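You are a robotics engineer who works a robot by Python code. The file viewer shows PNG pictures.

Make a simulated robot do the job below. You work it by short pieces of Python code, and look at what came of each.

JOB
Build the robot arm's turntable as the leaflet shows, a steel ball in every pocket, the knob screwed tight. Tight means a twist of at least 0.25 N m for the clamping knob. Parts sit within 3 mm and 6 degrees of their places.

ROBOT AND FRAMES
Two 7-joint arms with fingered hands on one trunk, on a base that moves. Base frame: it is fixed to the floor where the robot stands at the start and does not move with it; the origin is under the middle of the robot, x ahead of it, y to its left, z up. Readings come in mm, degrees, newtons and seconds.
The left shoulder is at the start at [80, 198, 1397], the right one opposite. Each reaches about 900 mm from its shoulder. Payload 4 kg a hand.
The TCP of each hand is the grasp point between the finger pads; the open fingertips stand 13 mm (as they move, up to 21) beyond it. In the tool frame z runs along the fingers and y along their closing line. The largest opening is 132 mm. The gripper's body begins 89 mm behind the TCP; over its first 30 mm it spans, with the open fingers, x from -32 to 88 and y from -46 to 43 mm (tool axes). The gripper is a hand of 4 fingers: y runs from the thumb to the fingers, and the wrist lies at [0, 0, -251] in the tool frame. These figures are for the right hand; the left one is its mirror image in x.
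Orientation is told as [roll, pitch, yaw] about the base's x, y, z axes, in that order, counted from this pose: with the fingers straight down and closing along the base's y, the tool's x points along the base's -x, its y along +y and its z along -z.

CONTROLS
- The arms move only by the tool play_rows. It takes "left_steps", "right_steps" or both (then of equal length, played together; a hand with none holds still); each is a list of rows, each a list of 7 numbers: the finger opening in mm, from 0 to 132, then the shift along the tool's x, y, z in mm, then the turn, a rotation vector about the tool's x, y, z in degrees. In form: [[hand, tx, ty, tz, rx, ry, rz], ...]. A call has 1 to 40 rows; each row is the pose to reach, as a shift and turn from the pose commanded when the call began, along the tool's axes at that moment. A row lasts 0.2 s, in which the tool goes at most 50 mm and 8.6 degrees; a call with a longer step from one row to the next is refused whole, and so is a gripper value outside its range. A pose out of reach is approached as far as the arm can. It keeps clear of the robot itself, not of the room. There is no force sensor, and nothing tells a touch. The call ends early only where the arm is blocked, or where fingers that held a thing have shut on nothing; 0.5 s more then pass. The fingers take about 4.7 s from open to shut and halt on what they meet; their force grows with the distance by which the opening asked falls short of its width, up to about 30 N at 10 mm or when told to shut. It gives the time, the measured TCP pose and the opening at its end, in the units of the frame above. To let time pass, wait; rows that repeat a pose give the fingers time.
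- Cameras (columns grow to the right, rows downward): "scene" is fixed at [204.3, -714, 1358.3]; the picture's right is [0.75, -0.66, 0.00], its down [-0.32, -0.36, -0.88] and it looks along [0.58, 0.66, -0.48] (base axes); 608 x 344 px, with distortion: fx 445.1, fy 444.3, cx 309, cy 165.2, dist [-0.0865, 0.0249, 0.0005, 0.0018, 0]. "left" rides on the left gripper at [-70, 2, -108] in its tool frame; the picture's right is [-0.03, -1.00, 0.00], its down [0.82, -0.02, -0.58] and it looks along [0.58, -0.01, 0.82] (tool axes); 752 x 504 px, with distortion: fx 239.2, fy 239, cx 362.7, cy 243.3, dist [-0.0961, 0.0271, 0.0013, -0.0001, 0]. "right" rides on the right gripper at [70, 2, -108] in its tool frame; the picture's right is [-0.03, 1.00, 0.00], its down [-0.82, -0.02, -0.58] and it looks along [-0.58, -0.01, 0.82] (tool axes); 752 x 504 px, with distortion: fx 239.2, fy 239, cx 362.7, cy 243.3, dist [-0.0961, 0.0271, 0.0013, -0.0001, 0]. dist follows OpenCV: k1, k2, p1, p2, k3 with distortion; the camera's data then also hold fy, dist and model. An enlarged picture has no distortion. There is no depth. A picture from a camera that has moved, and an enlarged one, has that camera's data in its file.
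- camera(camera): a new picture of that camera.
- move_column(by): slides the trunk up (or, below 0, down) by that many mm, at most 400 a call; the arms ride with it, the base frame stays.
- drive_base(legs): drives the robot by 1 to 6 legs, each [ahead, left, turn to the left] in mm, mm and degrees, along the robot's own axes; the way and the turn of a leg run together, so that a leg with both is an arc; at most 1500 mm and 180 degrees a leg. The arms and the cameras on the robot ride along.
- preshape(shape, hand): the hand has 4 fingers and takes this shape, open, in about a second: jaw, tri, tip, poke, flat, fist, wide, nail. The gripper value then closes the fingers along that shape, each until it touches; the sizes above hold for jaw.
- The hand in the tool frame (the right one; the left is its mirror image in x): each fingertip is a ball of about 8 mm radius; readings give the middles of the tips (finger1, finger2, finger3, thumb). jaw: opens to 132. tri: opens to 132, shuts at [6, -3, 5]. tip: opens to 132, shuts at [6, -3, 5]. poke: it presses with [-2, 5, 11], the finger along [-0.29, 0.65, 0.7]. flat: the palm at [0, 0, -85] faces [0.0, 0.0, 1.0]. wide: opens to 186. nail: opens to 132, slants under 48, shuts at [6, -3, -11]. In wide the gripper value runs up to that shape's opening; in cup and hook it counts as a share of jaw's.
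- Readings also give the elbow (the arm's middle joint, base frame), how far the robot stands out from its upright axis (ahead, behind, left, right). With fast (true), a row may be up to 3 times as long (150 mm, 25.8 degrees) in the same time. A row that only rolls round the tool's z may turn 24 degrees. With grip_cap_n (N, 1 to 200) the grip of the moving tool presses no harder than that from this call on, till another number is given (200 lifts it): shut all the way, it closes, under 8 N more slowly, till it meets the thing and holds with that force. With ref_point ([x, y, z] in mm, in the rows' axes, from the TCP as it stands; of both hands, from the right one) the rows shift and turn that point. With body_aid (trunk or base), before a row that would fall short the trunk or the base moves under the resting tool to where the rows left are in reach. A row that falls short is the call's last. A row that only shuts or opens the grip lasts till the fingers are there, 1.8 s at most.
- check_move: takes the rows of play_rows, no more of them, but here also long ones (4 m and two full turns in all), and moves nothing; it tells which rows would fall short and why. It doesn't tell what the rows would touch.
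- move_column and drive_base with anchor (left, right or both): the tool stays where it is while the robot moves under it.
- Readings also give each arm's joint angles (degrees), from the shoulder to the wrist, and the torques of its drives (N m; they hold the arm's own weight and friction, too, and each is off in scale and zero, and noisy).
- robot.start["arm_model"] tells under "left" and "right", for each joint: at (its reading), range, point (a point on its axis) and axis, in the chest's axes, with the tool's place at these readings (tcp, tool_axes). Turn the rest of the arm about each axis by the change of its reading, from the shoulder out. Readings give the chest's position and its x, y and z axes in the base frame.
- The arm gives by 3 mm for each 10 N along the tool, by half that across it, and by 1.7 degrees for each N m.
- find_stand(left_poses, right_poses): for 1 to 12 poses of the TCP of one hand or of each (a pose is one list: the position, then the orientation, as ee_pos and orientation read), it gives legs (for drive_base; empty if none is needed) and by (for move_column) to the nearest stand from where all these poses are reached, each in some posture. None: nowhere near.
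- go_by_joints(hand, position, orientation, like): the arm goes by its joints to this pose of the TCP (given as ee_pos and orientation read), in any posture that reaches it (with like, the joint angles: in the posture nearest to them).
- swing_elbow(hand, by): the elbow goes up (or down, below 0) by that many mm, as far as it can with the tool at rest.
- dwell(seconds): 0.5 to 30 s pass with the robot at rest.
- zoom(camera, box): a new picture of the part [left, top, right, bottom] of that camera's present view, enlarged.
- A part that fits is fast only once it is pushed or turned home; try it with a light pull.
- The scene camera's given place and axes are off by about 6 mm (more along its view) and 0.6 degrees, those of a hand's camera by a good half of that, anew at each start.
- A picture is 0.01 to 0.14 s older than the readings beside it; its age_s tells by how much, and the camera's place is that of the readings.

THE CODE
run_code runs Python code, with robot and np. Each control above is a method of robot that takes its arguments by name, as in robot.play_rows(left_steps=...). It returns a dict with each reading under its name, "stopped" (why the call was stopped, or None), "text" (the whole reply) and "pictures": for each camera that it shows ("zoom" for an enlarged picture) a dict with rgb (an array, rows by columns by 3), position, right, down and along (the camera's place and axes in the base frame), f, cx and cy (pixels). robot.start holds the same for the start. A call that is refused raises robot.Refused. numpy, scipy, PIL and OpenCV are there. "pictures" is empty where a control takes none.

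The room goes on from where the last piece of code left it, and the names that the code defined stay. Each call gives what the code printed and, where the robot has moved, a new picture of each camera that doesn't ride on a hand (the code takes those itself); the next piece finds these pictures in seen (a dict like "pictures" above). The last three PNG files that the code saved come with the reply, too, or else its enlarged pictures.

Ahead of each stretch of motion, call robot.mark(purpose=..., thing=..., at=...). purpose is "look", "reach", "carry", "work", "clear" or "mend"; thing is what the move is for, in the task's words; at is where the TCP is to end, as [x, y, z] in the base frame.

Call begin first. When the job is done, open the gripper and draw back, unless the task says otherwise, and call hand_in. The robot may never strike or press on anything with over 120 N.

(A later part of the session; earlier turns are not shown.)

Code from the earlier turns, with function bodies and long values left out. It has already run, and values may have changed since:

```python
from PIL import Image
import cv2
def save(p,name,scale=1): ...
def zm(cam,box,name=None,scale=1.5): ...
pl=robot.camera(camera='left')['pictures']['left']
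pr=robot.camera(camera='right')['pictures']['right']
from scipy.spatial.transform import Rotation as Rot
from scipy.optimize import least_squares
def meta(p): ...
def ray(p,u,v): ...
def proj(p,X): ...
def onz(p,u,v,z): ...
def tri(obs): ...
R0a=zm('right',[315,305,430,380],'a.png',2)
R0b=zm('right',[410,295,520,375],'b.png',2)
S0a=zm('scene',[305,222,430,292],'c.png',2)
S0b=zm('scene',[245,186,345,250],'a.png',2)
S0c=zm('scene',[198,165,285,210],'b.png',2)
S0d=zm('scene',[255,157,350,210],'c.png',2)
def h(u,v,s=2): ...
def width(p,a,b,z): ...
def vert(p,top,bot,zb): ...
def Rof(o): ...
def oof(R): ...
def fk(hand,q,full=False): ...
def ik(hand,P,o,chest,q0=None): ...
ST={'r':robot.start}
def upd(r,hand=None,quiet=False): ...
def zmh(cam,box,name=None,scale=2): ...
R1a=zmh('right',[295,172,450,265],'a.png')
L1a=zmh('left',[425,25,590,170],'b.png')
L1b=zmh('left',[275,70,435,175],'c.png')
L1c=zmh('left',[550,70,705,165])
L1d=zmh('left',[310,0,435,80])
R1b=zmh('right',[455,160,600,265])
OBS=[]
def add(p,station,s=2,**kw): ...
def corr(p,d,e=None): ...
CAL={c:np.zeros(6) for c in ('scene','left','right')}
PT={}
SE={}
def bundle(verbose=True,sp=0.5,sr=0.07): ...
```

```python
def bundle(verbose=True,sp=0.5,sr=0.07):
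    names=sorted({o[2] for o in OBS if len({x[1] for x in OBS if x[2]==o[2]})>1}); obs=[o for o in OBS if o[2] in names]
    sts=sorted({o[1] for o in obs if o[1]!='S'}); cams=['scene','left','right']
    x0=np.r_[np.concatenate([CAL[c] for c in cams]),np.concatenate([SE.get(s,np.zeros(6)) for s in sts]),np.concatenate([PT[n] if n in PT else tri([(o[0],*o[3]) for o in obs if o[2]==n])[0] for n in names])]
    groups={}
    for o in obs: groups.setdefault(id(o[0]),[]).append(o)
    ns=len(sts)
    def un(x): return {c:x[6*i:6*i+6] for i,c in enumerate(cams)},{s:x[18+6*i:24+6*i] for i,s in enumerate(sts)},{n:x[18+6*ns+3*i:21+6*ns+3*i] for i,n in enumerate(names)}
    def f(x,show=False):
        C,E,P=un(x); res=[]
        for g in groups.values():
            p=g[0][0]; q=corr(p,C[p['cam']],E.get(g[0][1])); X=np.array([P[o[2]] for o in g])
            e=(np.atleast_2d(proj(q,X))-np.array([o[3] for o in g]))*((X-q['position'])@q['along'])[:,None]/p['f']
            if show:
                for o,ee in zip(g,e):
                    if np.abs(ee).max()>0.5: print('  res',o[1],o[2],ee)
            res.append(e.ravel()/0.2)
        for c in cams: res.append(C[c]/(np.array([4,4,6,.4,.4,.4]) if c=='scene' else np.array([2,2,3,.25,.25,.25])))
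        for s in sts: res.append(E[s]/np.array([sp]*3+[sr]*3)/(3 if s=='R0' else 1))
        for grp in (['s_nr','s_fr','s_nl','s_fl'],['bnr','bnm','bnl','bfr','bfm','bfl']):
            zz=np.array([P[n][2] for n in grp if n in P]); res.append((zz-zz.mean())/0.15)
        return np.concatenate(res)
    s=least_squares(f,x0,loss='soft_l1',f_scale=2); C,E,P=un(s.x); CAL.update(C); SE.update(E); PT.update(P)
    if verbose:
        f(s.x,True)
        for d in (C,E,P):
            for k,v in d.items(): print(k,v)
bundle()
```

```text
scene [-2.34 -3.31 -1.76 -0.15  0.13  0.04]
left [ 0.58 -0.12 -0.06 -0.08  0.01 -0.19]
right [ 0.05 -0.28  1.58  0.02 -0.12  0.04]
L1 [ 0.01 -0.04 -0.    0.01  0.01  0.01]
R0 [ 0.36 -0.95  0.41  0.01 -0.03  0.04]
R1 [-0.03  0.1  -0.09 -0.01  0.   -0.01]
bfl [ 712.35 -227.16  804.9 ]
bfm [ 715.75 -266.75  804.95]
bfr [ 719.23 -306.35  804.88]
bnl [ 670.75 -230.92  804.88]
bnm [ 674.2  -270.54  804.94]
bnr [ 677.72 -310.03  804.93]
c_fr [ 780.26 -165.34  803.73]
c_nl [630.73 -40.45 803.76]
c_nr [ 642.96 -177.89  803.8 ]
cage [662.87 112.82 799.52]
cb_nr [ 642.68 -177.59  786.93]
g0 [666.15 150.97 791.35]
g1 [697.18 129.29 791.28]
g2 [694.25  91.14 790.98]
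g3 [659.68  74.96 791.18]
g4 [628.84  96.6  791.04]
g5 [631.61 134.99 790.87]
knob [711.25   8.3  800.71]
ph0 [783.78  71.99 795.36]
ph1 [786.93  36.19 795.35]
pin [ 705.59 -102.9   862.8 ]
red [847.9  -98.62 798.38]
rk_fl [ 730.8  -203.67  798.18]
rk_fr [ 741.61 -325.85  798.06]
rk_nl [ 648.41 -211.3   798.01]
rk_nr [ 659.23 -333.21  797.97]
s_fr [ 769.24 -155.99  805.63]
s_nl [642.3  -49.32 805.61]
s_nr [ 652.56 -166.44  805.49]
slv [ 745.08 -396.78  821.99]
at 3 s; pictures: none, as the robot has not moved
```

```python
CMD={hd:[np.array(ST['r'][hd+'_ee_pos'],float),Rof(ST['r'][hd+'_orientation']),132.] for hd in ('left','right')}
def meas(hand): return np.array(ST['r'][hand+'_ee_pos'],float),Rof(ST['r'][hand+'_orientation'])
def torows(hand,poses):
    P0,Rc,_=CMD[hand]
    return [[float(g)]+[float(v) for v in Rc.T@(P-P0)]+[float(v) for v in np.degrees(Rot.from_matrix(Rc.T@R).as_rotvec())] for P,R,g in poses]
def path(hand,pts,ori=None,grip=None,v=35,rad=25,n=None,rot_span=(0,1),w=7.5,grip_from=0):
    P0,Rc,g0=CMD[hand]; W=[P0]+[np.array(p,float) for p in pts]; D=[W[0]]
    for i in range(1,len(W)-1):
        a,b,c=W[i-1],W[i],W[i+1]; la=np.linalg.norm(b-a); lc=np.linalg.norm(c-b)
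        A=b+(a-b)/la*min(rad,la*0.5); C=b+(c-b)/lc*min(rad,lc*0.5)
        for t in np.linspace(0,1,20): D.append((1-t)**2*A+2*t*(1-t)*b+t*t*C)
    D.append(W[-1]); D=np.array(D); s=np.r_[0,np.cumsum(np.linalg.norm(np.diff(D,axis=0),axis=1))]
    Rt=Rc if ori is None else (ori if np.shape(ori)==(3,3) else Rof(ori)); rv=Rot.from_matrix(Rc.T@Rt).as_rotvec()
    if n is None: n=int(max(2,np.ceil(1.5*s[-1]/v),np.ceil(1.5*np.degrees(np.linalg.norm(rv))/w/(rot_span[1]-rot_span[0]))))
    out=[]
    for k in range(1,n+1):
        t=k/n; u=t*t*(3-2*t); P=np.array([np.interp(u*s[-1],s,D[:,j]) for j in range(3)])
        ur=np.clip((u-rot_span[0])/(rot_span[1]-rot_span[0]),0,1)
        out.append((P,Rc@Rot.from_rotvec(rv*ur).as_matrix(),g0 if (grip is None or u<grip_from) else grip))
    return out
def play(hand,poses,quiet=False,**kw):
    r=robot.play_rows(**{hand+'_steps':torows(hand,poses)},**kw); CMD[hand]=list(poses[-1]); upd(r,hand,quiet)
    if r['stopped']: print(r['text'])
    if not quiet: print(' cmd',CMD[hand][0],oof(CMD[hand][1]),'err',meas(hand)[0]-CMD[hand][0])
    return r
def check(hand,poses): print(robot.check_move(**{hand+'_steps':torows(hand,poses)})['text'])
def cam(c,name=None,scale=1.5):
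    p=robot.camera(camera=c)['pictures'][c]; p['cam']=c
    if name: save(p,name,scale)
    return p
def cc(p): return corr(p,CAL[p['cam']])
robot.mark(purpose='reach',thing='sleeve',at=[763,-397,865])
r=upd(robot.preshape(shape='tip',hand='right'),'right')
ps=path('right',[[755,-394,910],[763,-397,865]],ori=[0,0,0],grip=36,v=25)
check('right',ps); r=play('right',ps); print(r['text'][:300])
R2=cam('right','a.png')
```

```text
stopped None clock 3.6
right [606.5, -316.2, 988.1] [0.0, 0.1, -0.2] grip 132.0 tip 
 tips [[18.3, 73.8, 4.6], [-17.5, 74.5, 4.4], [-17.8, -74.6, 4.8], [18.3, -73.4, 5.3]] 
 q [24.8, -42.2, 66.8, 91.8, 111.0, 158.3, -3.8] 
 tau [0.54, 4.34, 9.49, 5.96, -0.09, -0.03, -0.04]
every row is in reach
right fingertips at the last pose, as now bent (base frame): [[742.0, -322.0, 862.0], [778.0, -322.0, 862.0], [778.0, -470.0, 862.0], [742.0, -470.0, 862.0]]
stopped None clock 7.2
right [760.5, -396.5, 867.7] [0.1, 0.1, -0.2] grip 36.4 tip 
 tips [[18.3, 26.4, 4.5], [-17.6, 26.5, 4.3], [-17.9, -26.0, 5.4], [16.8, -26.7, 5.7]] 
 q [25.8, 4.8, 33.2, 58.8, 139.4, 119.6, 23.5] 
 tau [0.34, 13.2, 10.9, 6.42, -0.12, 0.06, -0.07]
 cmd [ 763. -397.  865.] [ 0.  0. -0.] err [-2.5  0.5  2.7]
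clock: 7.2
left_ee_pos: [655.3, 60.4, 1015.8]
left_orientation: [0.1, 0.1, -0.1]
left_grip_width: 132.0
left_shape: jaw
left_fingertips: [[-18.2, 73.5, 5.0], [17.7, 73.9, 4.8], [18.7, -73.7, 5.1], [-18.3, -73.4, 4.9]]
left_joint angles: [-24.2, -36.3, 79.6, 73.2, 111.2, 158.1, -134.7]
left_joint tor
at 7 s; pictures: scene, a.png
```

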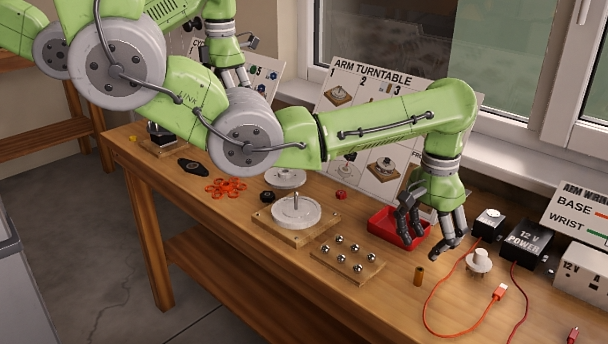

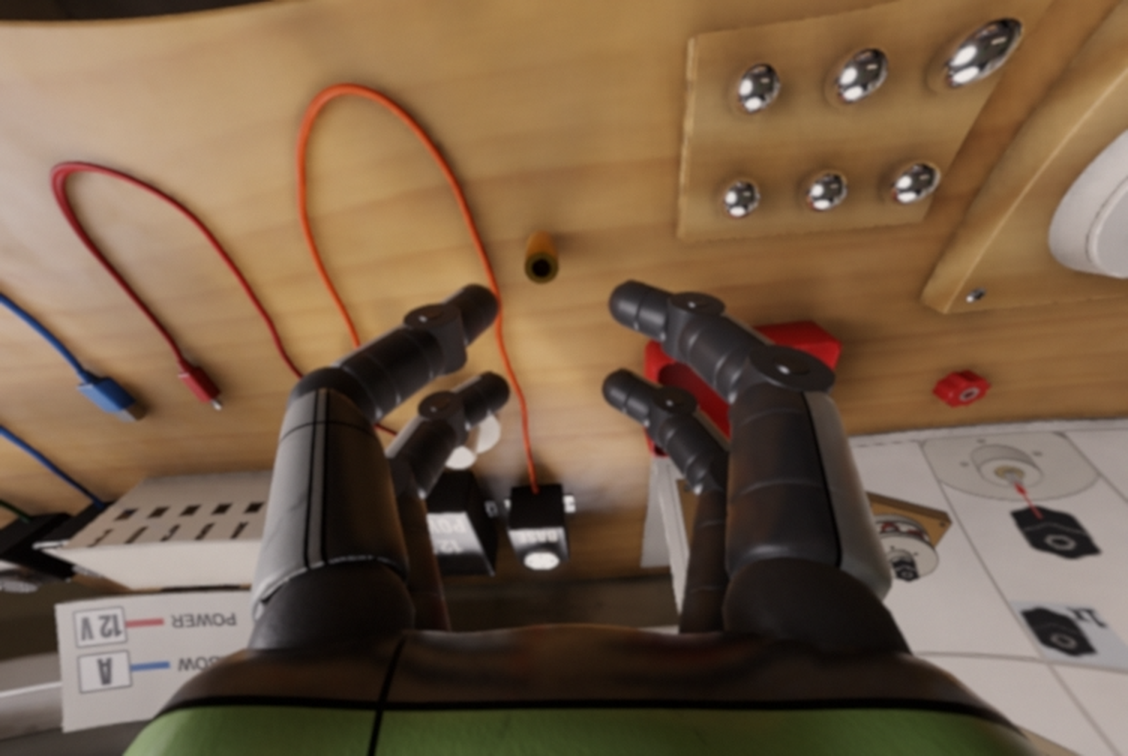

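```python
R2a=zmh('right',[285,140,465,285],'a.png')
R2b=zmh('right',[440,5,700,215],'b.png')
S2=zmh('scene',[385,175,500,295],'c.png')
print(meta(R2a),meta(R2))
```

```text
{'position': array([ 689.6, -393.6,  977.3]), 'right': array([0.03, 1.  , 0.  ]), 'down': array([ 0.82, -0.02,  0.58]), 'along': array([ 0.58, -0.01, -0.82]), 'f': 804.2, 'cx': 331.9, 'cy': 360.5, 'age_s': 0.023, 'tcp': array([ 760.5, -396.5,  867.7]), 'ori': array([ 0.1,  0.1, -0.2]), 'cam': 'right'} {'position': array([ 689.6, -393.6,  977.3]), 'right': array([0.03, 1.  , 0.  ]), 'down': array([ 0.82, -0.02,  0.58]), 'along': array([ 0.58, -0.01, -0.82]), 'f': 239.2, 'cx': 362.7, 'cy': 243.3, 'fy': 239.0, 'dist': array([-0.1 ,  0.03,  0.  , -0.  ,  0.  ]), 'model': 'radial', 'age_s': 0.023, 'cam': 'right'}
at 7 s; pictures: a.png, b.png, c.png
```

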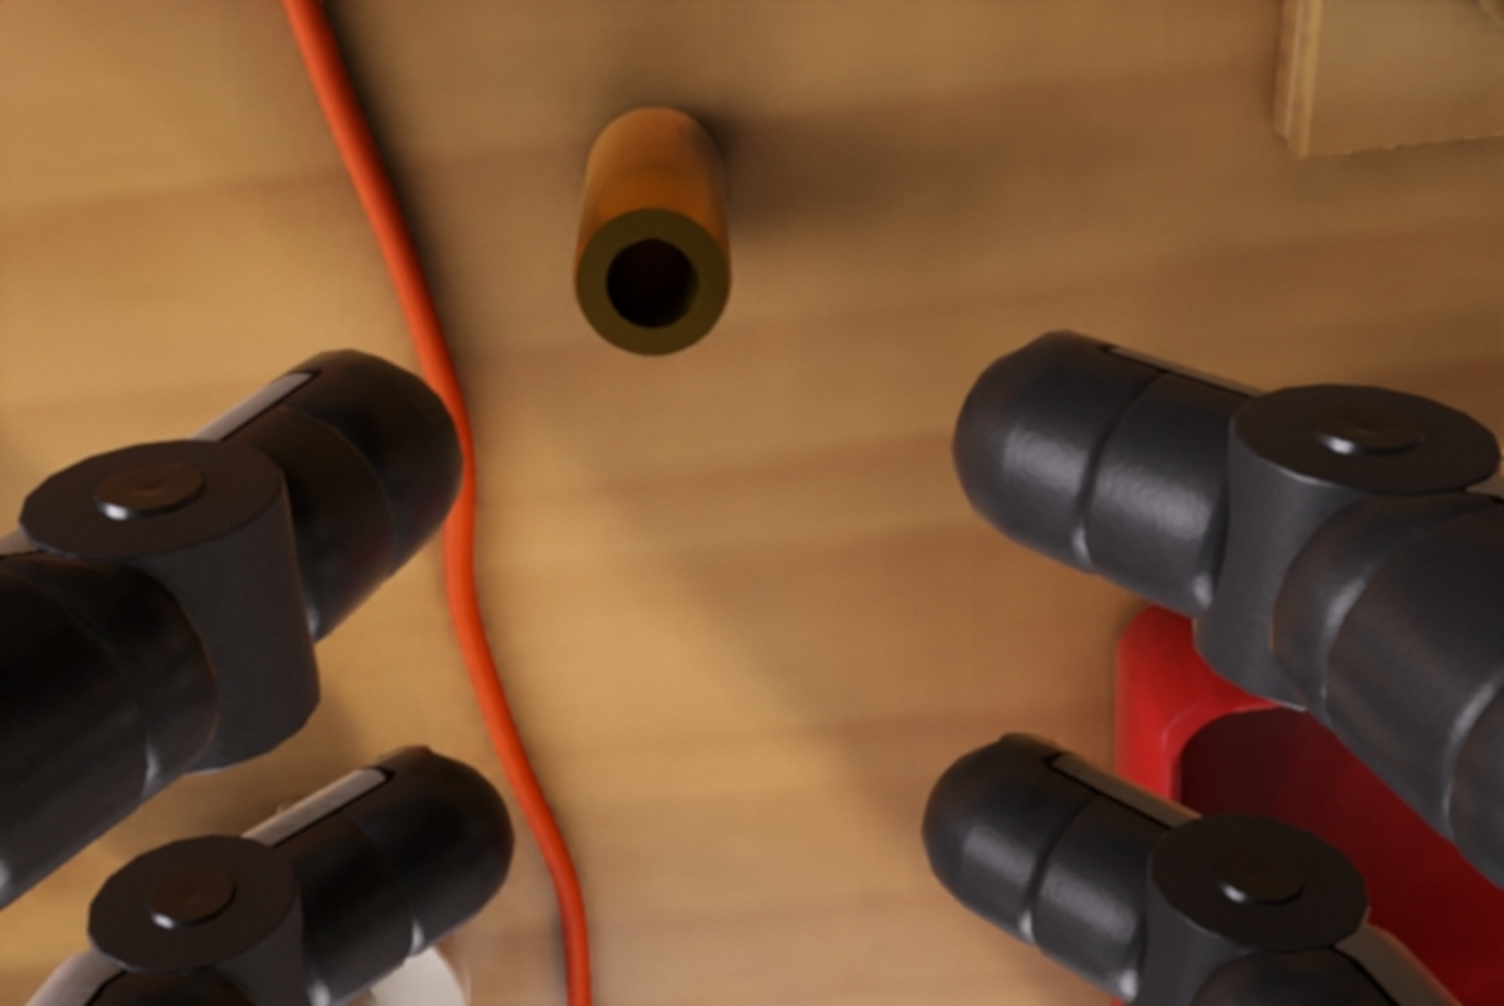

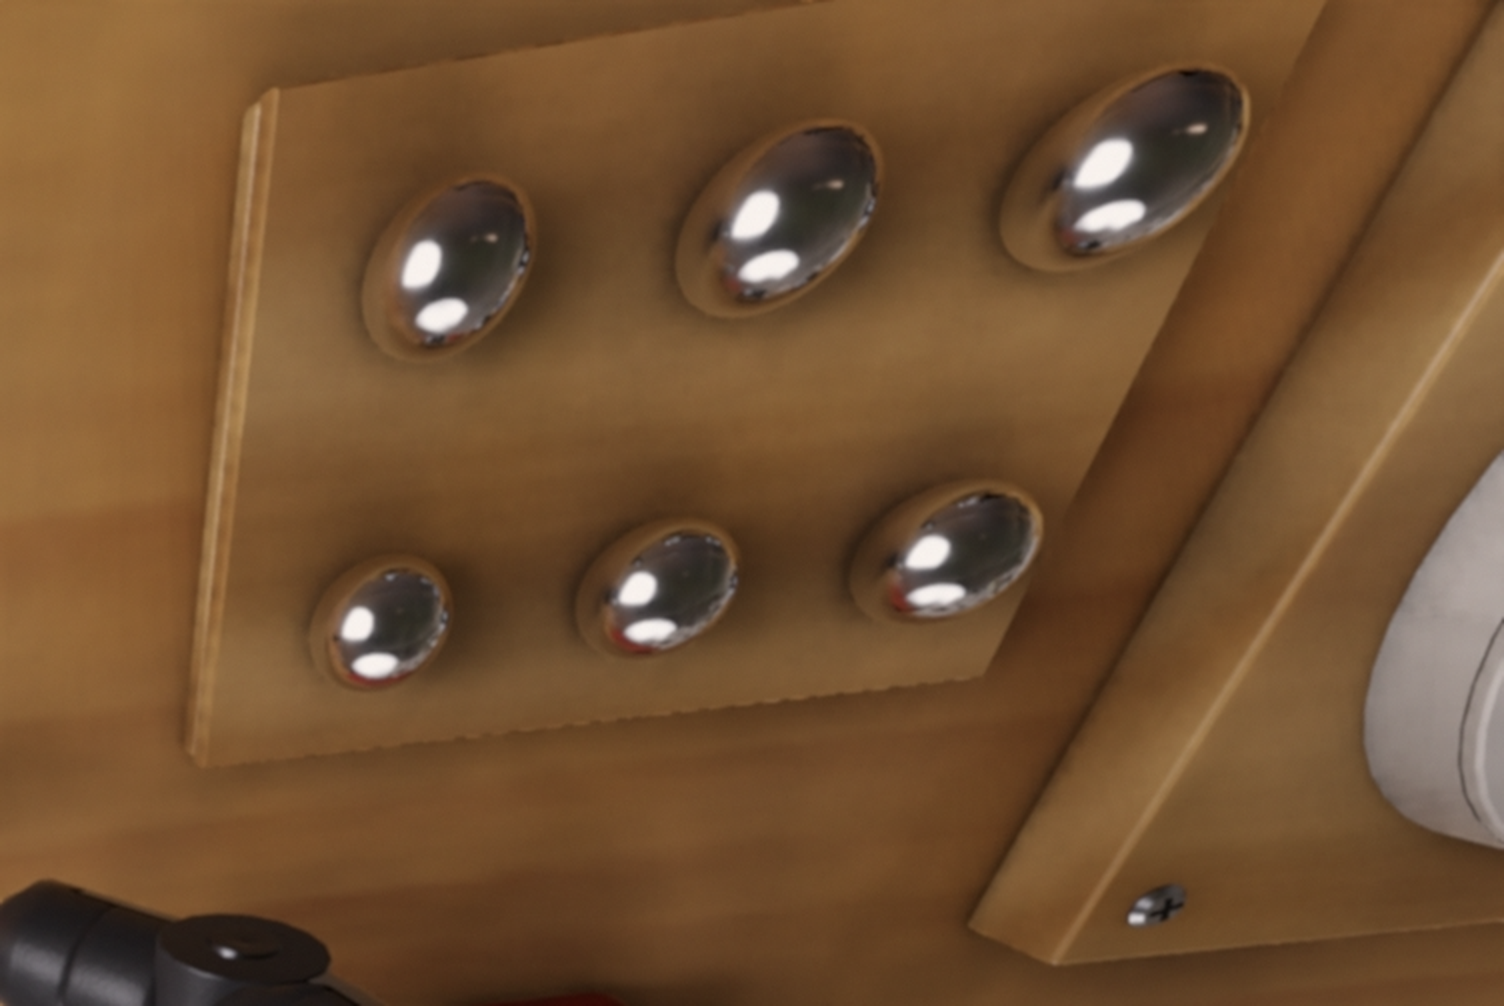

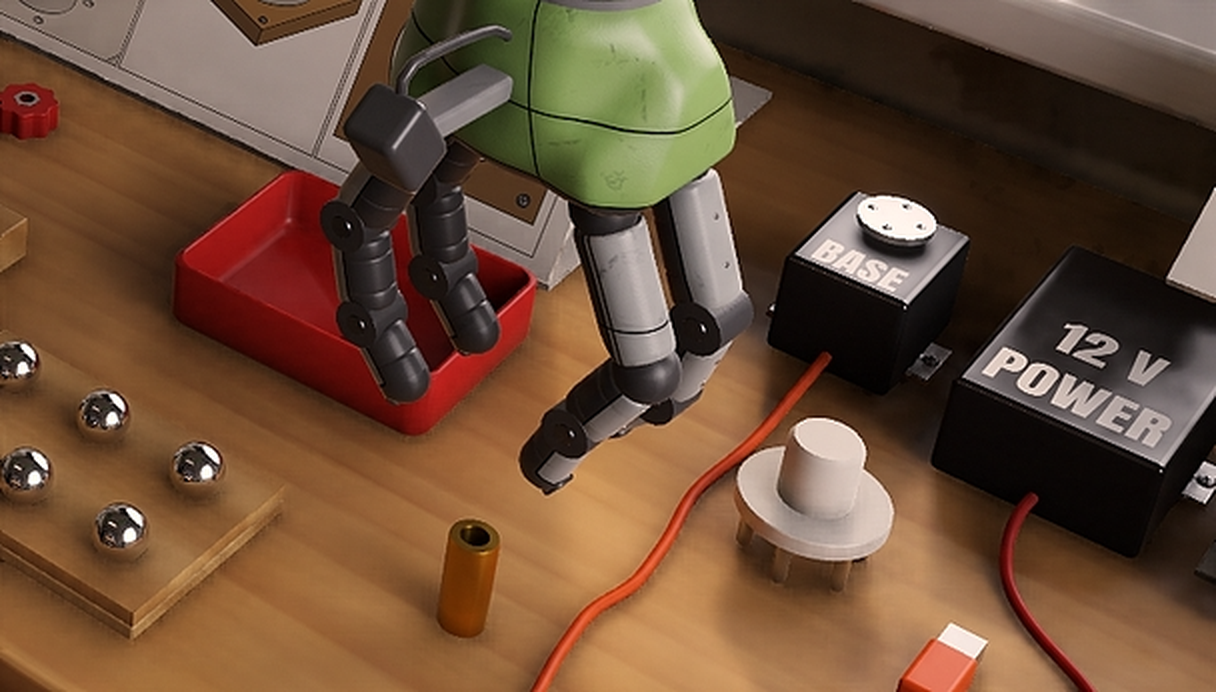

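```python
add(R2a,'R2',slv=(653,282),rk_fr=(1305,157))
add(R2b,'R2',bnr=(449,268),bnm=(779,220),bnl=(1124,169),bfr=(381,622),bfm=(658,588),bfl=(946,550),rk_nr=(277,89),rk_fr=(204,768),rk_fl=(985,675),s_fr=(1166,908),c_fr=(1057,964))
bundle()
def tips(hand,r=None):
    r=r or ST['r']; P=np.array(r[hand+'_ee_pos']); R=Rof(r[hand+'_orientation']); return np.array([P+R@np.array(t) for t in r[hand+'_fingertips']])
def overlay(p,name,spheres=(),circles=(),pts=(),s=2,e=None):
    q=corr(p,CAL[p['cam']],e); im=cv2.resize(p['rgb'],None,fx=s,fy=s,interpolation=cv2.INTER_CUBIC); th=np.linspace(0,2*np.pi,60)
    def poly(X,col): cv2.polylines(im,[np.round(((proj(q,X)+.5)*s-.5)*8).astype(np.int32)],True,col,1,cv2.LINE_AA,3)
    for C,rr in spheres:
        d=np.array(C)-q['position']; d/=np.linalg.norm(d); a=np.cross(d,q['down']); a/=np.linalg.norm(a); b=np.cross(d,a)
        poly(np.array(C)+rr*(np.outer(np.cos(th),a)+np.outer(np.sin(th),b)),(0,255,0))
    for C,rr in circles: poly(np.array(C)+rr*np.c_[np.cos(th),np.sin(th),0*th],(0,255,255))
    for X in pts: cv2.drawMarker(im,tuple(int(round(v)) for v in (proj(q,X)+.5)*s-.5),(255,0,255),cv2.MARKER_CROSS,14,1)
    Image.fromarray(im).save(name)
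T=tips('right'); print(T)
overlay(R2a,'a.png',spheres=[(t,8) for t in T],circles=[(PT['slv'],8),(PT['slv']-[0,0,36],8)])
overlay(S2,'b.png',spheres=[(t,8) for t in T],circles=[(PT['slv'],8),(PT['slv']-[0,0,36],8)])
```

```text
scene [-0.97 -3.78 -2.68 -0.2   0.05  0.01]
left [ 0.11  0.03  0.39 -0.02  0.06 -0.29]
right [-0.15 -0.28  1.73  0.02 -0.15  0.01]
L1 [-0.01 -0.01 -0.01  0.01  0.    0.02]
R0 [ 0.17 -0.91  0.42  0.03 -0.02  0.07]
R1 [ 0.22  0.32 -0.13 -0.    0.    0.05]
R2 [-0.23 -0.22  0.04 -0.01  0.   -0.07]
bfl [ 712.74 -227.02  804.13]
bfm [ 716.31 -266.67  804.13]
bfr [ 719.83 -306.32  804.08]
bnl [ 671.25 -230.73  804.1 ]
bnm [ 674.81 -270.43  804.11]
bnr [ 678.38 -310.01  804.09]
c_fr [ 780.8  -165.01  802.88]
c_nl [630.78 -40.15 802.98]
c_nr [ 643.3  -177.71  802.99]
cage [662.64 113.35 798.73]
cb_nr [ 643.   -177.41  786.08]
g0 [665.86 151.57 790.54]
g1 [696.98 129.92 790.44]
g2 [694.12  91.71 790.14]
g3 [659.53  75.44 790.37]
g4 [628.61  97.05 790.24]
g5 [631.3  135.49 790.08]
knob [711.31   8.76 799.88]
ph0 [783.86  72.72 794.44]
ph1 [787.08  36.85 794.44]
pin [ 705.83 -102.59  862.13]
red [848.27 -98.23 797.59]
rk_fl [ 731.38 -203.45  797.28]
rk_fr [ 742.53 -325.87  797.05]
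rk_nl [ 648.82 -211.16  797.17]
rk_nr [ 660.01 -333.32  796.93]
s_fr [ 769.62 -155.67  804.86]
s_nl [642.39 -49.02 804.83]
s_nr [ 652.88 -166.25  804.71]
slv [ 745.92 -396.89  821.23]
[[ 742.28 -370.03  863.28]
 [ 778.18 -370.05  863.42]
 [ 778.3  -422.55  862.22]
 [ 743.6  -423.13  861.98]]
at 7 s; pictures: a.png, b.png
```

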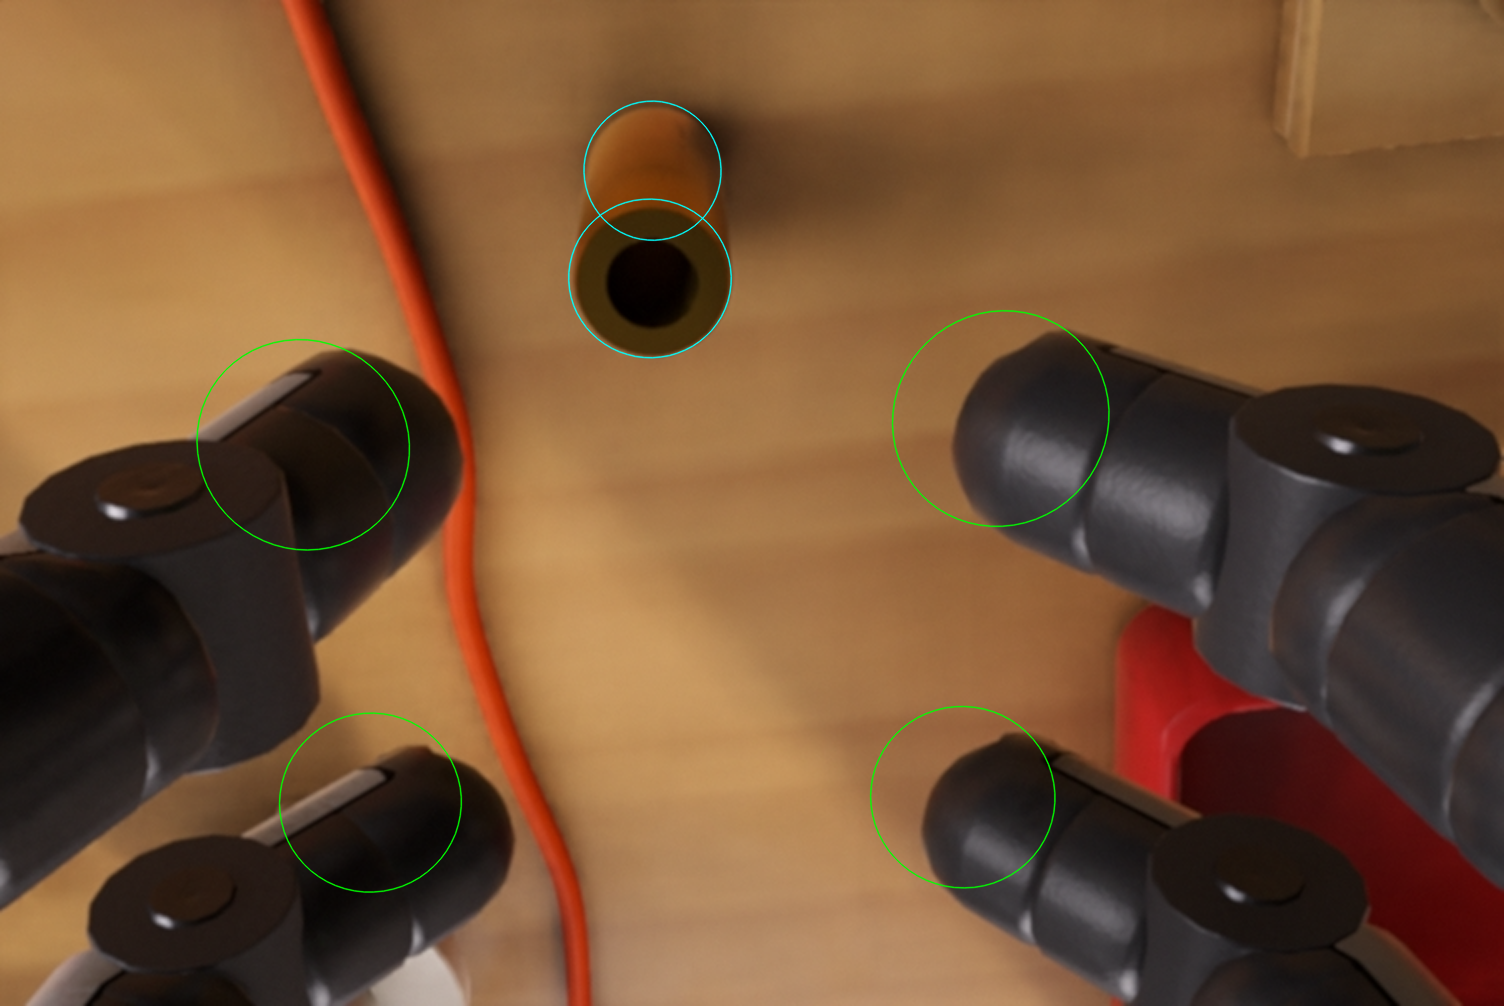

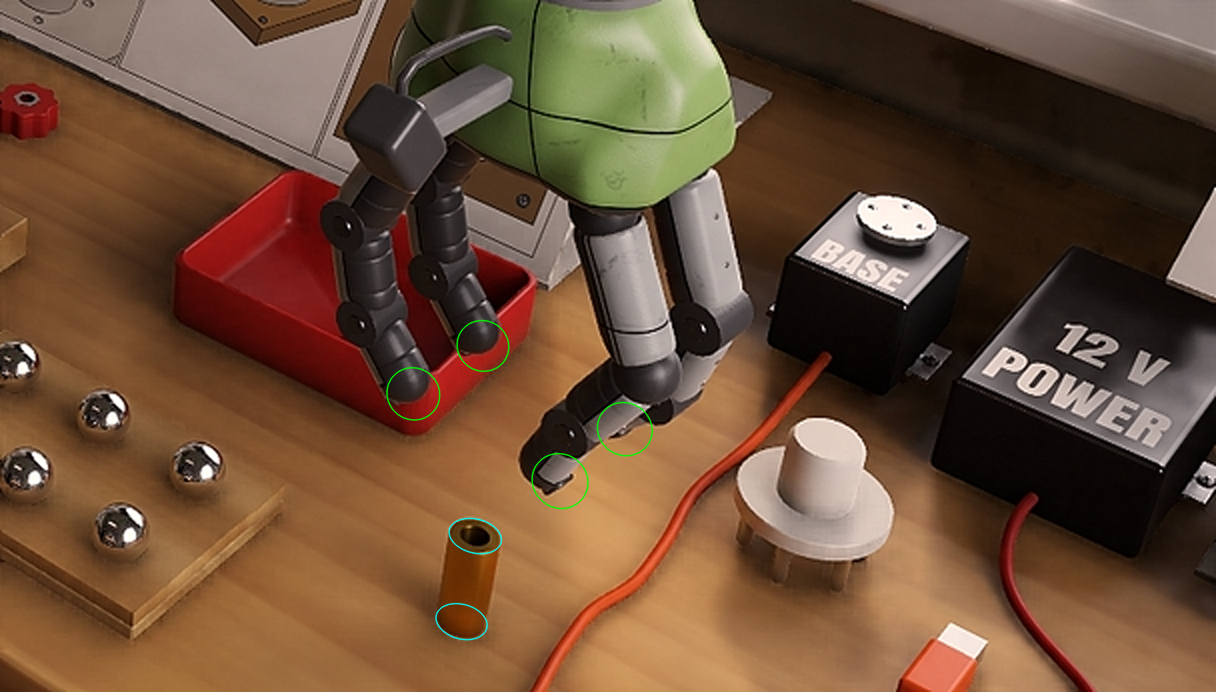

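```python
def Mof(p):
    U,_,Vt=np.linalg.svd(np.array([p['right'],p['down'],p['along']]).T); return U@Vt
LOG={'right':[(pr,robot.start['right_ee_pos'],robot.start['right_orientation']),(R1a,R1a['tcp'],R1a['ori']),(R2a,R2a['tcp'],R2a['ori'])],
     'left':[(pl,robot.start['left_ee_pos'],robot.start['left_orientation']),(L1a,L1a['tcp'],L1a['ori'])]}
rr=robot.camera(camera='left'); print(rr.keys(), rr['text']); L2=rr['pictures']['left']; L2['cam']='left'
LOG['left'].append((L2,ST['r']['left_ee_pos'],ST['r']['left_orientation']))
MNT={}
for hd in LOG:
    Ms=[]
    for p,P,o in LOG[hd]:
        R=Rof(o); print(hd,p['position'],R.T@(p['position']-P),Rot.from_matrix(R.T@Mof(p)).as_euler('xyz',degrees=True)); Ms.append(R.T@Mof(p))
    MNT[hd]=(np.array([70 if hd=='right' else -70,2,-108.]),Rot.from_matrix(np.array(Ms)).mean().as_matrix())
def toolof(p):
    t,M=MNT[p['cam']]; R=Mof(p)@M.T; return p['position']-R@t,R
for p in (R0a,R1a,R2a,L1a,L2): P,R=toolof(p); print(P,oof(R))
R2c=zmh('right',[295,175,455,285],'a.png')
S2b=zmh('scene',[412,225,460,268],'b.png')
```

```text
dict_keys(['stopped', 'text', 'taken', 'pictures']) taken
right [ 263.7 -314.2 1095.5] [  70.2    0.7 -109.4] [-35.29   0.01  91.45]
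right [ 536.3 -314.5 1095.8] [  72.39    0.65 -110.25] [-35.33   0.04  91.34]
right [ 689.6 -393.6  977.3] [  71.1     2.84 -109.47] [-35.27  -0.02  91.29]
left [ 452.8   63.2 1121.8] [ -67.81    0.2  -106.32] [-35.28  -0.06 -91.4 ]
left [ 726.2   63.  1121.8] [ -69.42    2.32 -107.44] [-35.38   0.01 -91.57]
left [ 724.8   61.6 1123.2] [ -69.31    1.51 -107.52] [-35.26   0.06 -91.47]
[ 333.68 -316.31  987.49] [-0.    0.01 -0.09]
[ 605.98 -316.66  987.6 ] [ 0.03  0.17 -0.18]
[ 759.36 -395.63  869.14] [ 0.07  0.13 -0.13]
[ 655.69   61.   1014.13] [-0.01  0.27 -0.01]
[ 654.7    59.82 1015.26] [ 0.05  0.05 -0.11]
at 7 s; pictures: a.png, b.png
```

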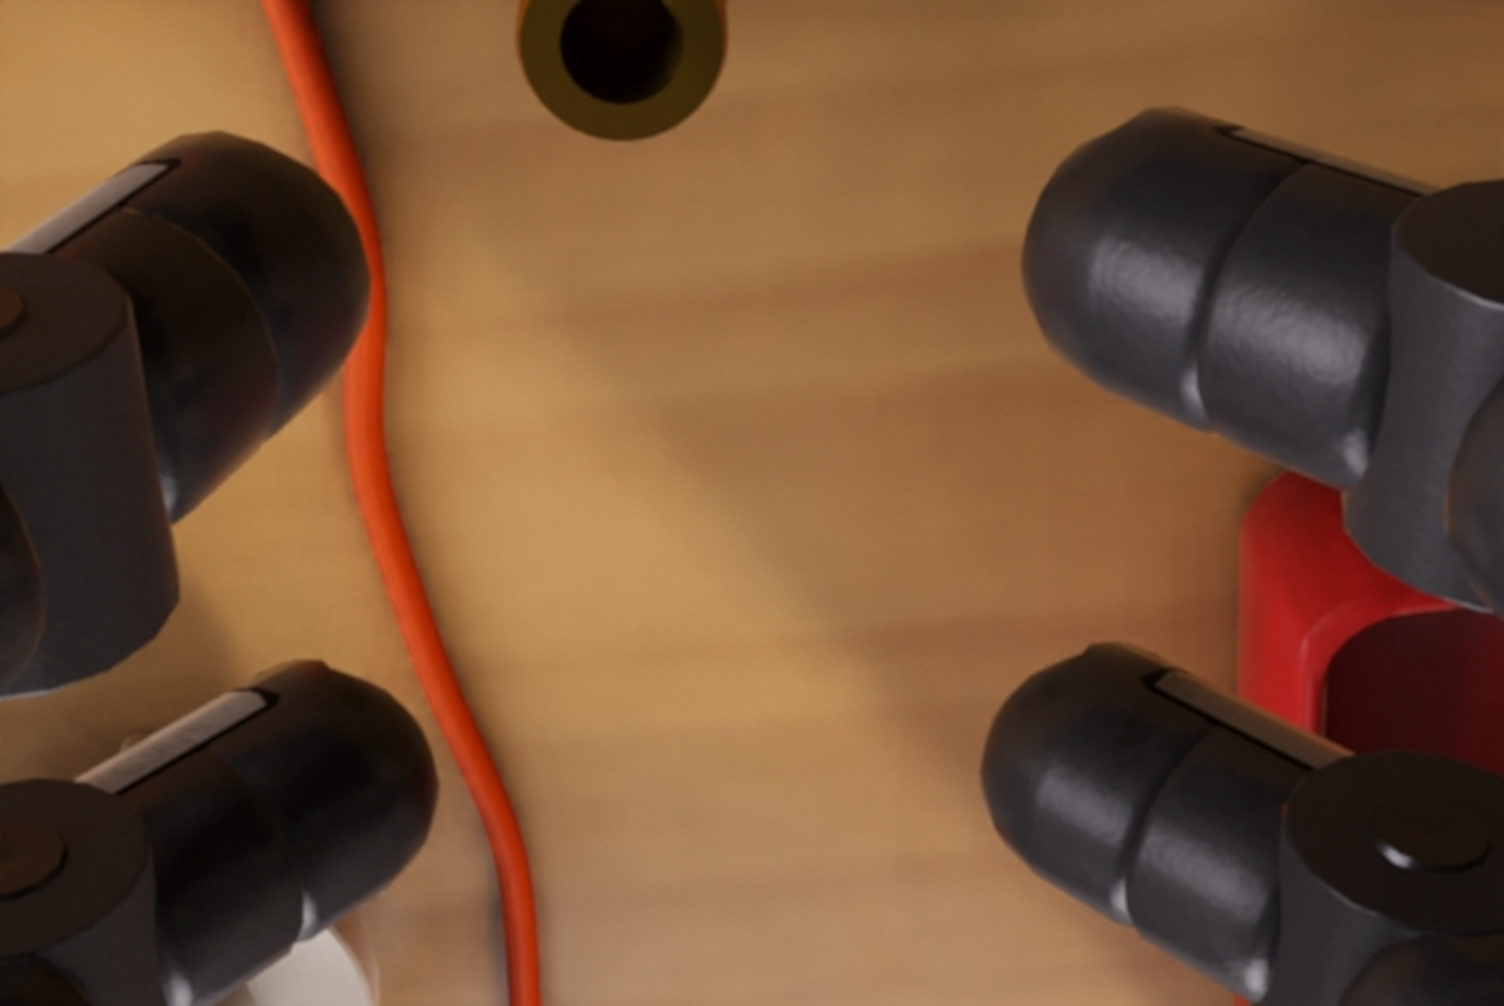

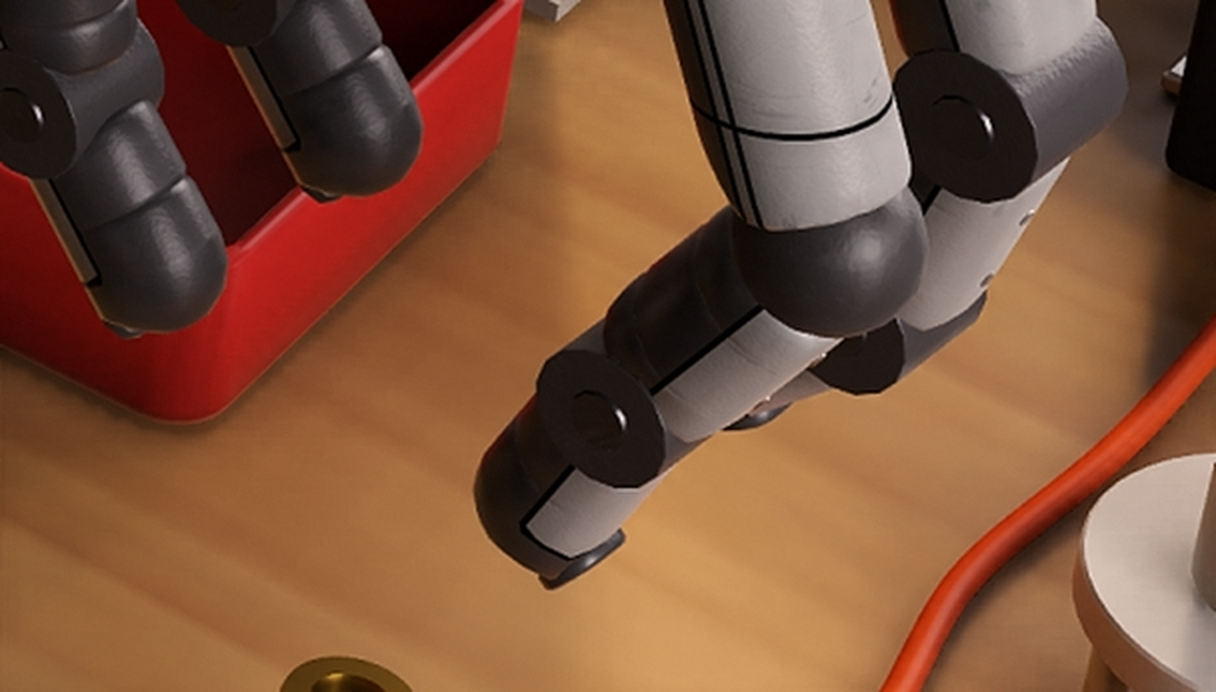

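```python
TIPOBS=[]  # (picture, station, key, nominal world position, outline pixels)
def tipsw(p,r=None):
    r=r or ST['r']; P,R=toolof(p); return np.array([P+R@np.array(t) for t in r[p['cam']+'_fingertips']])
def addtips(p,station,T,outl,s=2):
    for i,pts in outl.items(): TIPOBS.append((p,station,i,T[i],[h(*q,s) for q in pts]))
T2=tipsw(R2c)
addtips(R2c,'R2',T2,{0:[(1022,265),(1030,220),(1055,178),(1090,143),(1030,315),(1060,358)],3:[(371,275),(360,228),(335,188),(295,158),(362,322),(335,370)],1:[(981,772),(990,730),(1015,692),(1050,668),(990,815),(1020,852)],2:[(439,785),(430,740),(400,700),(360,677),(430,828),(400,868)]})
addtips(S2b,'R2',T2,{0:[(227,265),(215,305),(180,330),(150,333),(110,315),(222,235)],1:[(423,135),(410,172),(375,194),(345,195),(310,180)],3:[(475,488),(483,455),(485,525),(510,553)]})
def bundle(verbose=True,sp=0.4,sr=0.07):
    names=sorted({o[2] for o in OBS if len({x[1] for x in OBS if x[2]==o[2]})>1}); obs=[o for o in OBS if o[2] in names]
    sts=sorted({o[1] for o in obs if o[1]!='S'}); cams=['scene','left','right']; tk=sorted({(t[1],t[2]) for t in TIPOBS})
    x0=np.r_[np.concatenate([CAL[c] for c in cams]),np.concatenate([SE.get(s,np.zeros(6)) for s in sts]),np.concatenate([PT[n] if n in PT else tri([(o[0],*o[3]) for o in obs if o[2]==n])[0] for n in names]),np.zeros(3*len(tk))]
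    groups={}
    for o in obs: groups.setdefault(id(o[0]),[]).append(o)
    ns=len(sts); nb=18+6*ns+3*len(names)
    def un(x): return {c:x[6*i:6*i+6] for i,c in enumerate(cams)},{s:x[18+6*i:24+6*i] for i,s in enumerate(sts)},{n:x[18+6*ns+3*i:21+6*ns+3*i] for i,n in enumerate(names)},{k:x[nb+3*i:nb+3*i+3] for i,k in enumerate(tk)}
    def f(x,show=False):
        C,E,P,D=un(x); res=[]
        for g in groups.values():
            p=g[0][0]; q=corr(p,C[p['cam']],E.get(g[0][1])); X=np.array([P[o[2]] for o in g])
            e=(np.atleast_2d(proj(q,X))-np.array([o[3] for o in g]))*((X-q['position'])@q['along'])[:,None]/p['f']
            if show:
                for o,ee in zip(g,e):
                    if np.abs(ee).max()>0.5: print('  res',o[1],o[2],ee)
            res.append(e.ravel()/0.2)
        for p,st,i,Tn,pts in TIPOBS:
            e=E.get(st,np.zeros(6)); q=corr(p,C[p['cam']]); X=Tn+D[(st,i)]+(e[:3] if p['cam']=='scene' else 0); rr=[]
            for u,v in pts:
                o,d=ray(q,u,v); rr.append(np.linalg.norm(np.cross(X-o,d))-8)
            if show: print('  tip',p['cam'],st,i,np.array(rr))
            res.append(np.array(rr)/0.25)
        for k in tk: res.append(D[k]/0.6)
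        for c in cams: res.append(C[c]/(np.array([4,4,6,.4,.4,.4]) if c=='scene' else np.array([3,3,3,.25,.25,.25])))
        for s in sts: res.append(E[s]/np.array([sp]*3+[sr]*3)/(3 if s=='R0' else 1))
        for grp in (['s_nr','s_fr','s_nl','s_fl'],['bnr','bnm','bnl','bfr','bfm','bfl']):
            zz=np.array([P[n][2] for n in grp if n in P]); res.append((zz-zz.mean())/0.15)
        return np.concatenate(res)
    s=least_squares(f,x0,loss='soft_l1',f_scale=2); C,E,P,D=un(s.x); CAL.update(C); SE.update(E); PT.update(P)
    if verbose:
        f(s.x,True)
        for d in (C,E,P,D):
            for k,v in d.items(): print(k,v)
bundle()
overlay(R2a,'a.png',spheres=[(t,8) for t in T2],circles=[(PT['slv'],8),(PT['slv']-[0,0,36],8)])
```

```text
tip right R2 0 [ 0.11  0.05 -0.13 -0.11  0.16 -0.03]
  tip right R2 3 [ 0.1   0.14  0.14  0.   -0.18 -0.35]
  tip right R2 1 [ 0.11  0.03 -0.07 -0.21  0.02 -0.39]
  tip right R2 2 [ 0.16  0.13 -0.06 -0.24  0.07 -0.21]
  tip scene R2 0 [-0.16  0.03  0.06  0.07 -0.05 -0.1 ]
  tip scene R2 1 [-0.02  0.23  0.12 -0.03 -0.1 ]
  tip scene R2 3 [ 0.06  0.17 -0.15 -0.27]
scene [-0.03  0.19 -5.75 -0.19  0.05  0.03]
left [ 2.92 -0.06  3.1  -0.04  0.05 -0.28]
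right [-3.81 -3.04  2.74  0.04 -0.17  0.  ]
L1 [-0.03 -0.05 -0.04  0.01  0.    0.02]
R0 [-0.32 -0.74  0.52  0.04 -0.03  0.07]
R1 [ 0.14  0.39 -0.06  0.02  0.    0.06]
R2 [-0.06 -0.22  0.03 -0.01  0.02 -0.07]
bfl [ 711.07 -230.37  801.35]
bfm [ 714.65 -270.07  801.34]
bfr [ 718.16 -309.78  801.29]
bnl [ 669.52 -234.08  801.33]
bnm [ 673.08 -273.83  801.34]
bnr [ 676.64 -313.47  801.31]
c_fr [ 779.26 -168.27  800.08]
c_nl [629.03 -43.19 800.22]
c_nr [ 641.54 -180.98  800.22]
cage [660.98 110.55 795.97]
cb_nr [ 641.23 -180.68  783.3 ]
g0 [664.21 148.82 787.77]
g1 [695.37 127.14 787.67]
g2 [692.49  88.87 787.36]
g3 [657.85  72.59 787.6 ]
g4 [626.88  94.23 787.48]
g5 [629.59 132.73 787.32]
knob [709.7    5.8  797.11]
ph0 [782.36  69.83 791.65]
ph1 [785.58  33.91 791.64]
pin [ 704.2  -105.74  859.43]
red [ 846.79 -101.42  794.79]
rk_fl [ 729.74 -206.77  794.48]
rk_fr [ 740.91 -329.37  794.23]
rk_nl [ 647.06 -214.48  794.39]
rk_nr [ 658.24 -336.82  794.15]
s_fr [ 768.06 -158.92  802.06]
s_nl [640.65 -52.07 802.06]
s_nr [ 651.14 -169.5   801.93]
slv [ 744.31 -400.5   818.42]
('R2', 0) [ 0.05 -0.19 -0.41]
('R2', 1) [ 0.53 -0.2  -0.28]
('R2', 2) [0.5  0.42 0.25]
('R2', 3) [-1.27  0.27  0.73]
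at 7 s; pictures: a.png
```

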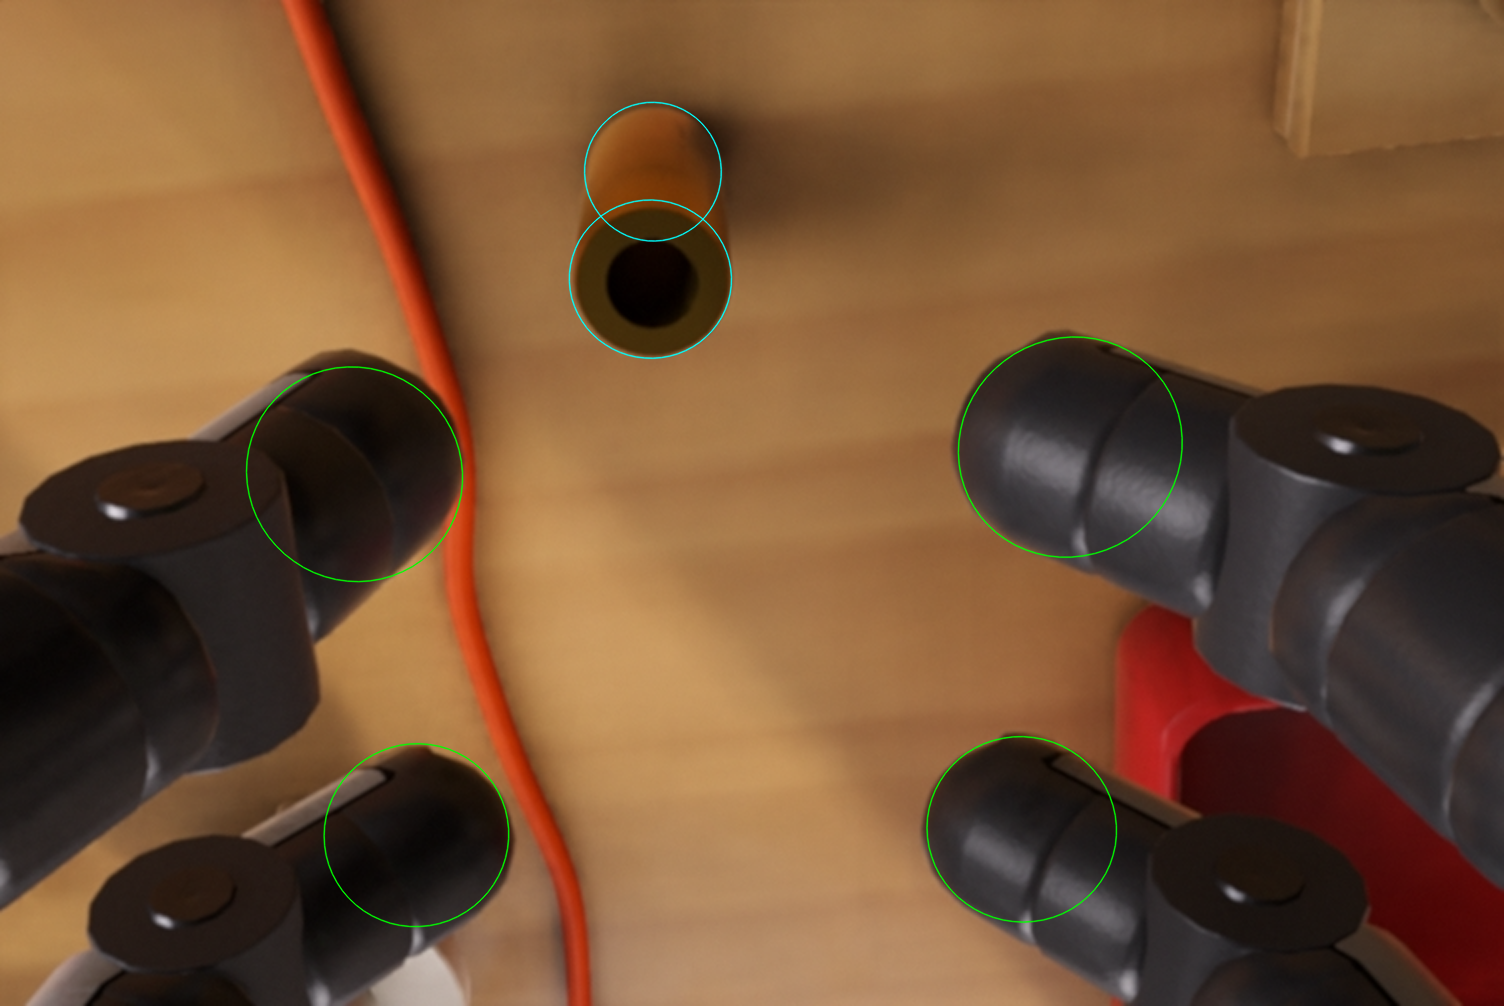

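```python
def tool(hand):
    p=cam(hand); P,R=toolof(p); return P,R,p
def sync(hand,show=True):
    P,R,p=tool(hand)
    if show: print(hand,'tool',P,oof(R),'vs cmd',P-CMD[hand][0],np.degrees(Rot.from_matrix(R@CMD[hand][1].T).as_rotvec()))
    CMD[hand][0]=P; CMD[hand][1]=R; return p
def report(hand):
    P,R,p=tool(hand); print(hand,'tool',P,oof(R),'vs cmd',P-CMD[hand][0],np.degrees(Rot.from_matrix(R@CMD[hand][1].T).as_rotvec())); return p
FULL={}
def look(c,X,mm,name=None,scale=2):
    p=cam(c); q=cc(p); uv=proj(q,X); dep=(np.array(X)-q['position'])@q['along']; w=mm*p['f']/dep/2; H,W=p['rgb'].shape[:2]; hh=w*H/W
    box=[max(0,uv[0]-w),max(0,uv[1]-hh),min(W,uv[0]+w),min(H,uv[1]+hh)]
    return zmh(c,box,name,scale)
sync('right')
G=np.array([762.6,-400.3,816.4])
robot.mark(purpose='reach',thing='sleeve',at=list(G))
play('right',path('right',[G+[0,0,25],G],ori=[0,0,0],grip=26,v=15))
report('right')
R3=look('right',PT['slv'],90,'a.png'); S3=look('scene',PT['slv'],130,'b.png')
print(tipsw(R3))
```

```text
right tool [ 759.36 -395.63  869.14] [ 0.07  0.13 -0.13] vs cmd [-3.64  1.37  4.14] [ 0.07  0.13 -0.13]
stopped None clock 8.8
right [762.9, -400.6, 815.3] [-0.1, -0.2, 0.4] grip 26.1 tip 
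 tips [[18.1, 20.9, 4.4], [-18.2, 20.8, 5.7], [-18.5, -21.4, 4.9], [17.3, -21.4, 5.6]] 
 q [26.1, 10.0, 24.2, 53.9, 146.1, 106.6, 29.5] 
 tau [0.88, 13.91, 10.49, 6.31, -0.01, -0.08, -0.04]
 cmd [ 762.6 -400.3  816.4] [ 0.  0. -0.] err [ 0.3 -0.3 -1.1]
right tool [ 763.04 -401.39  815.89] [-0.15 -0.07  0.32] vs cmd [ 0.44 -1.09 -0.51] [-0.15 -0.07  0.32]
[[ 744.82 -380.6   811.41]
 [ 781.13 -380.5   810.15]
 [ 781.66 -422.69  811.06]
 [ 745.86 -422.9   810.32]]
at 9 s; pictures: scene, a.png, b.png
```

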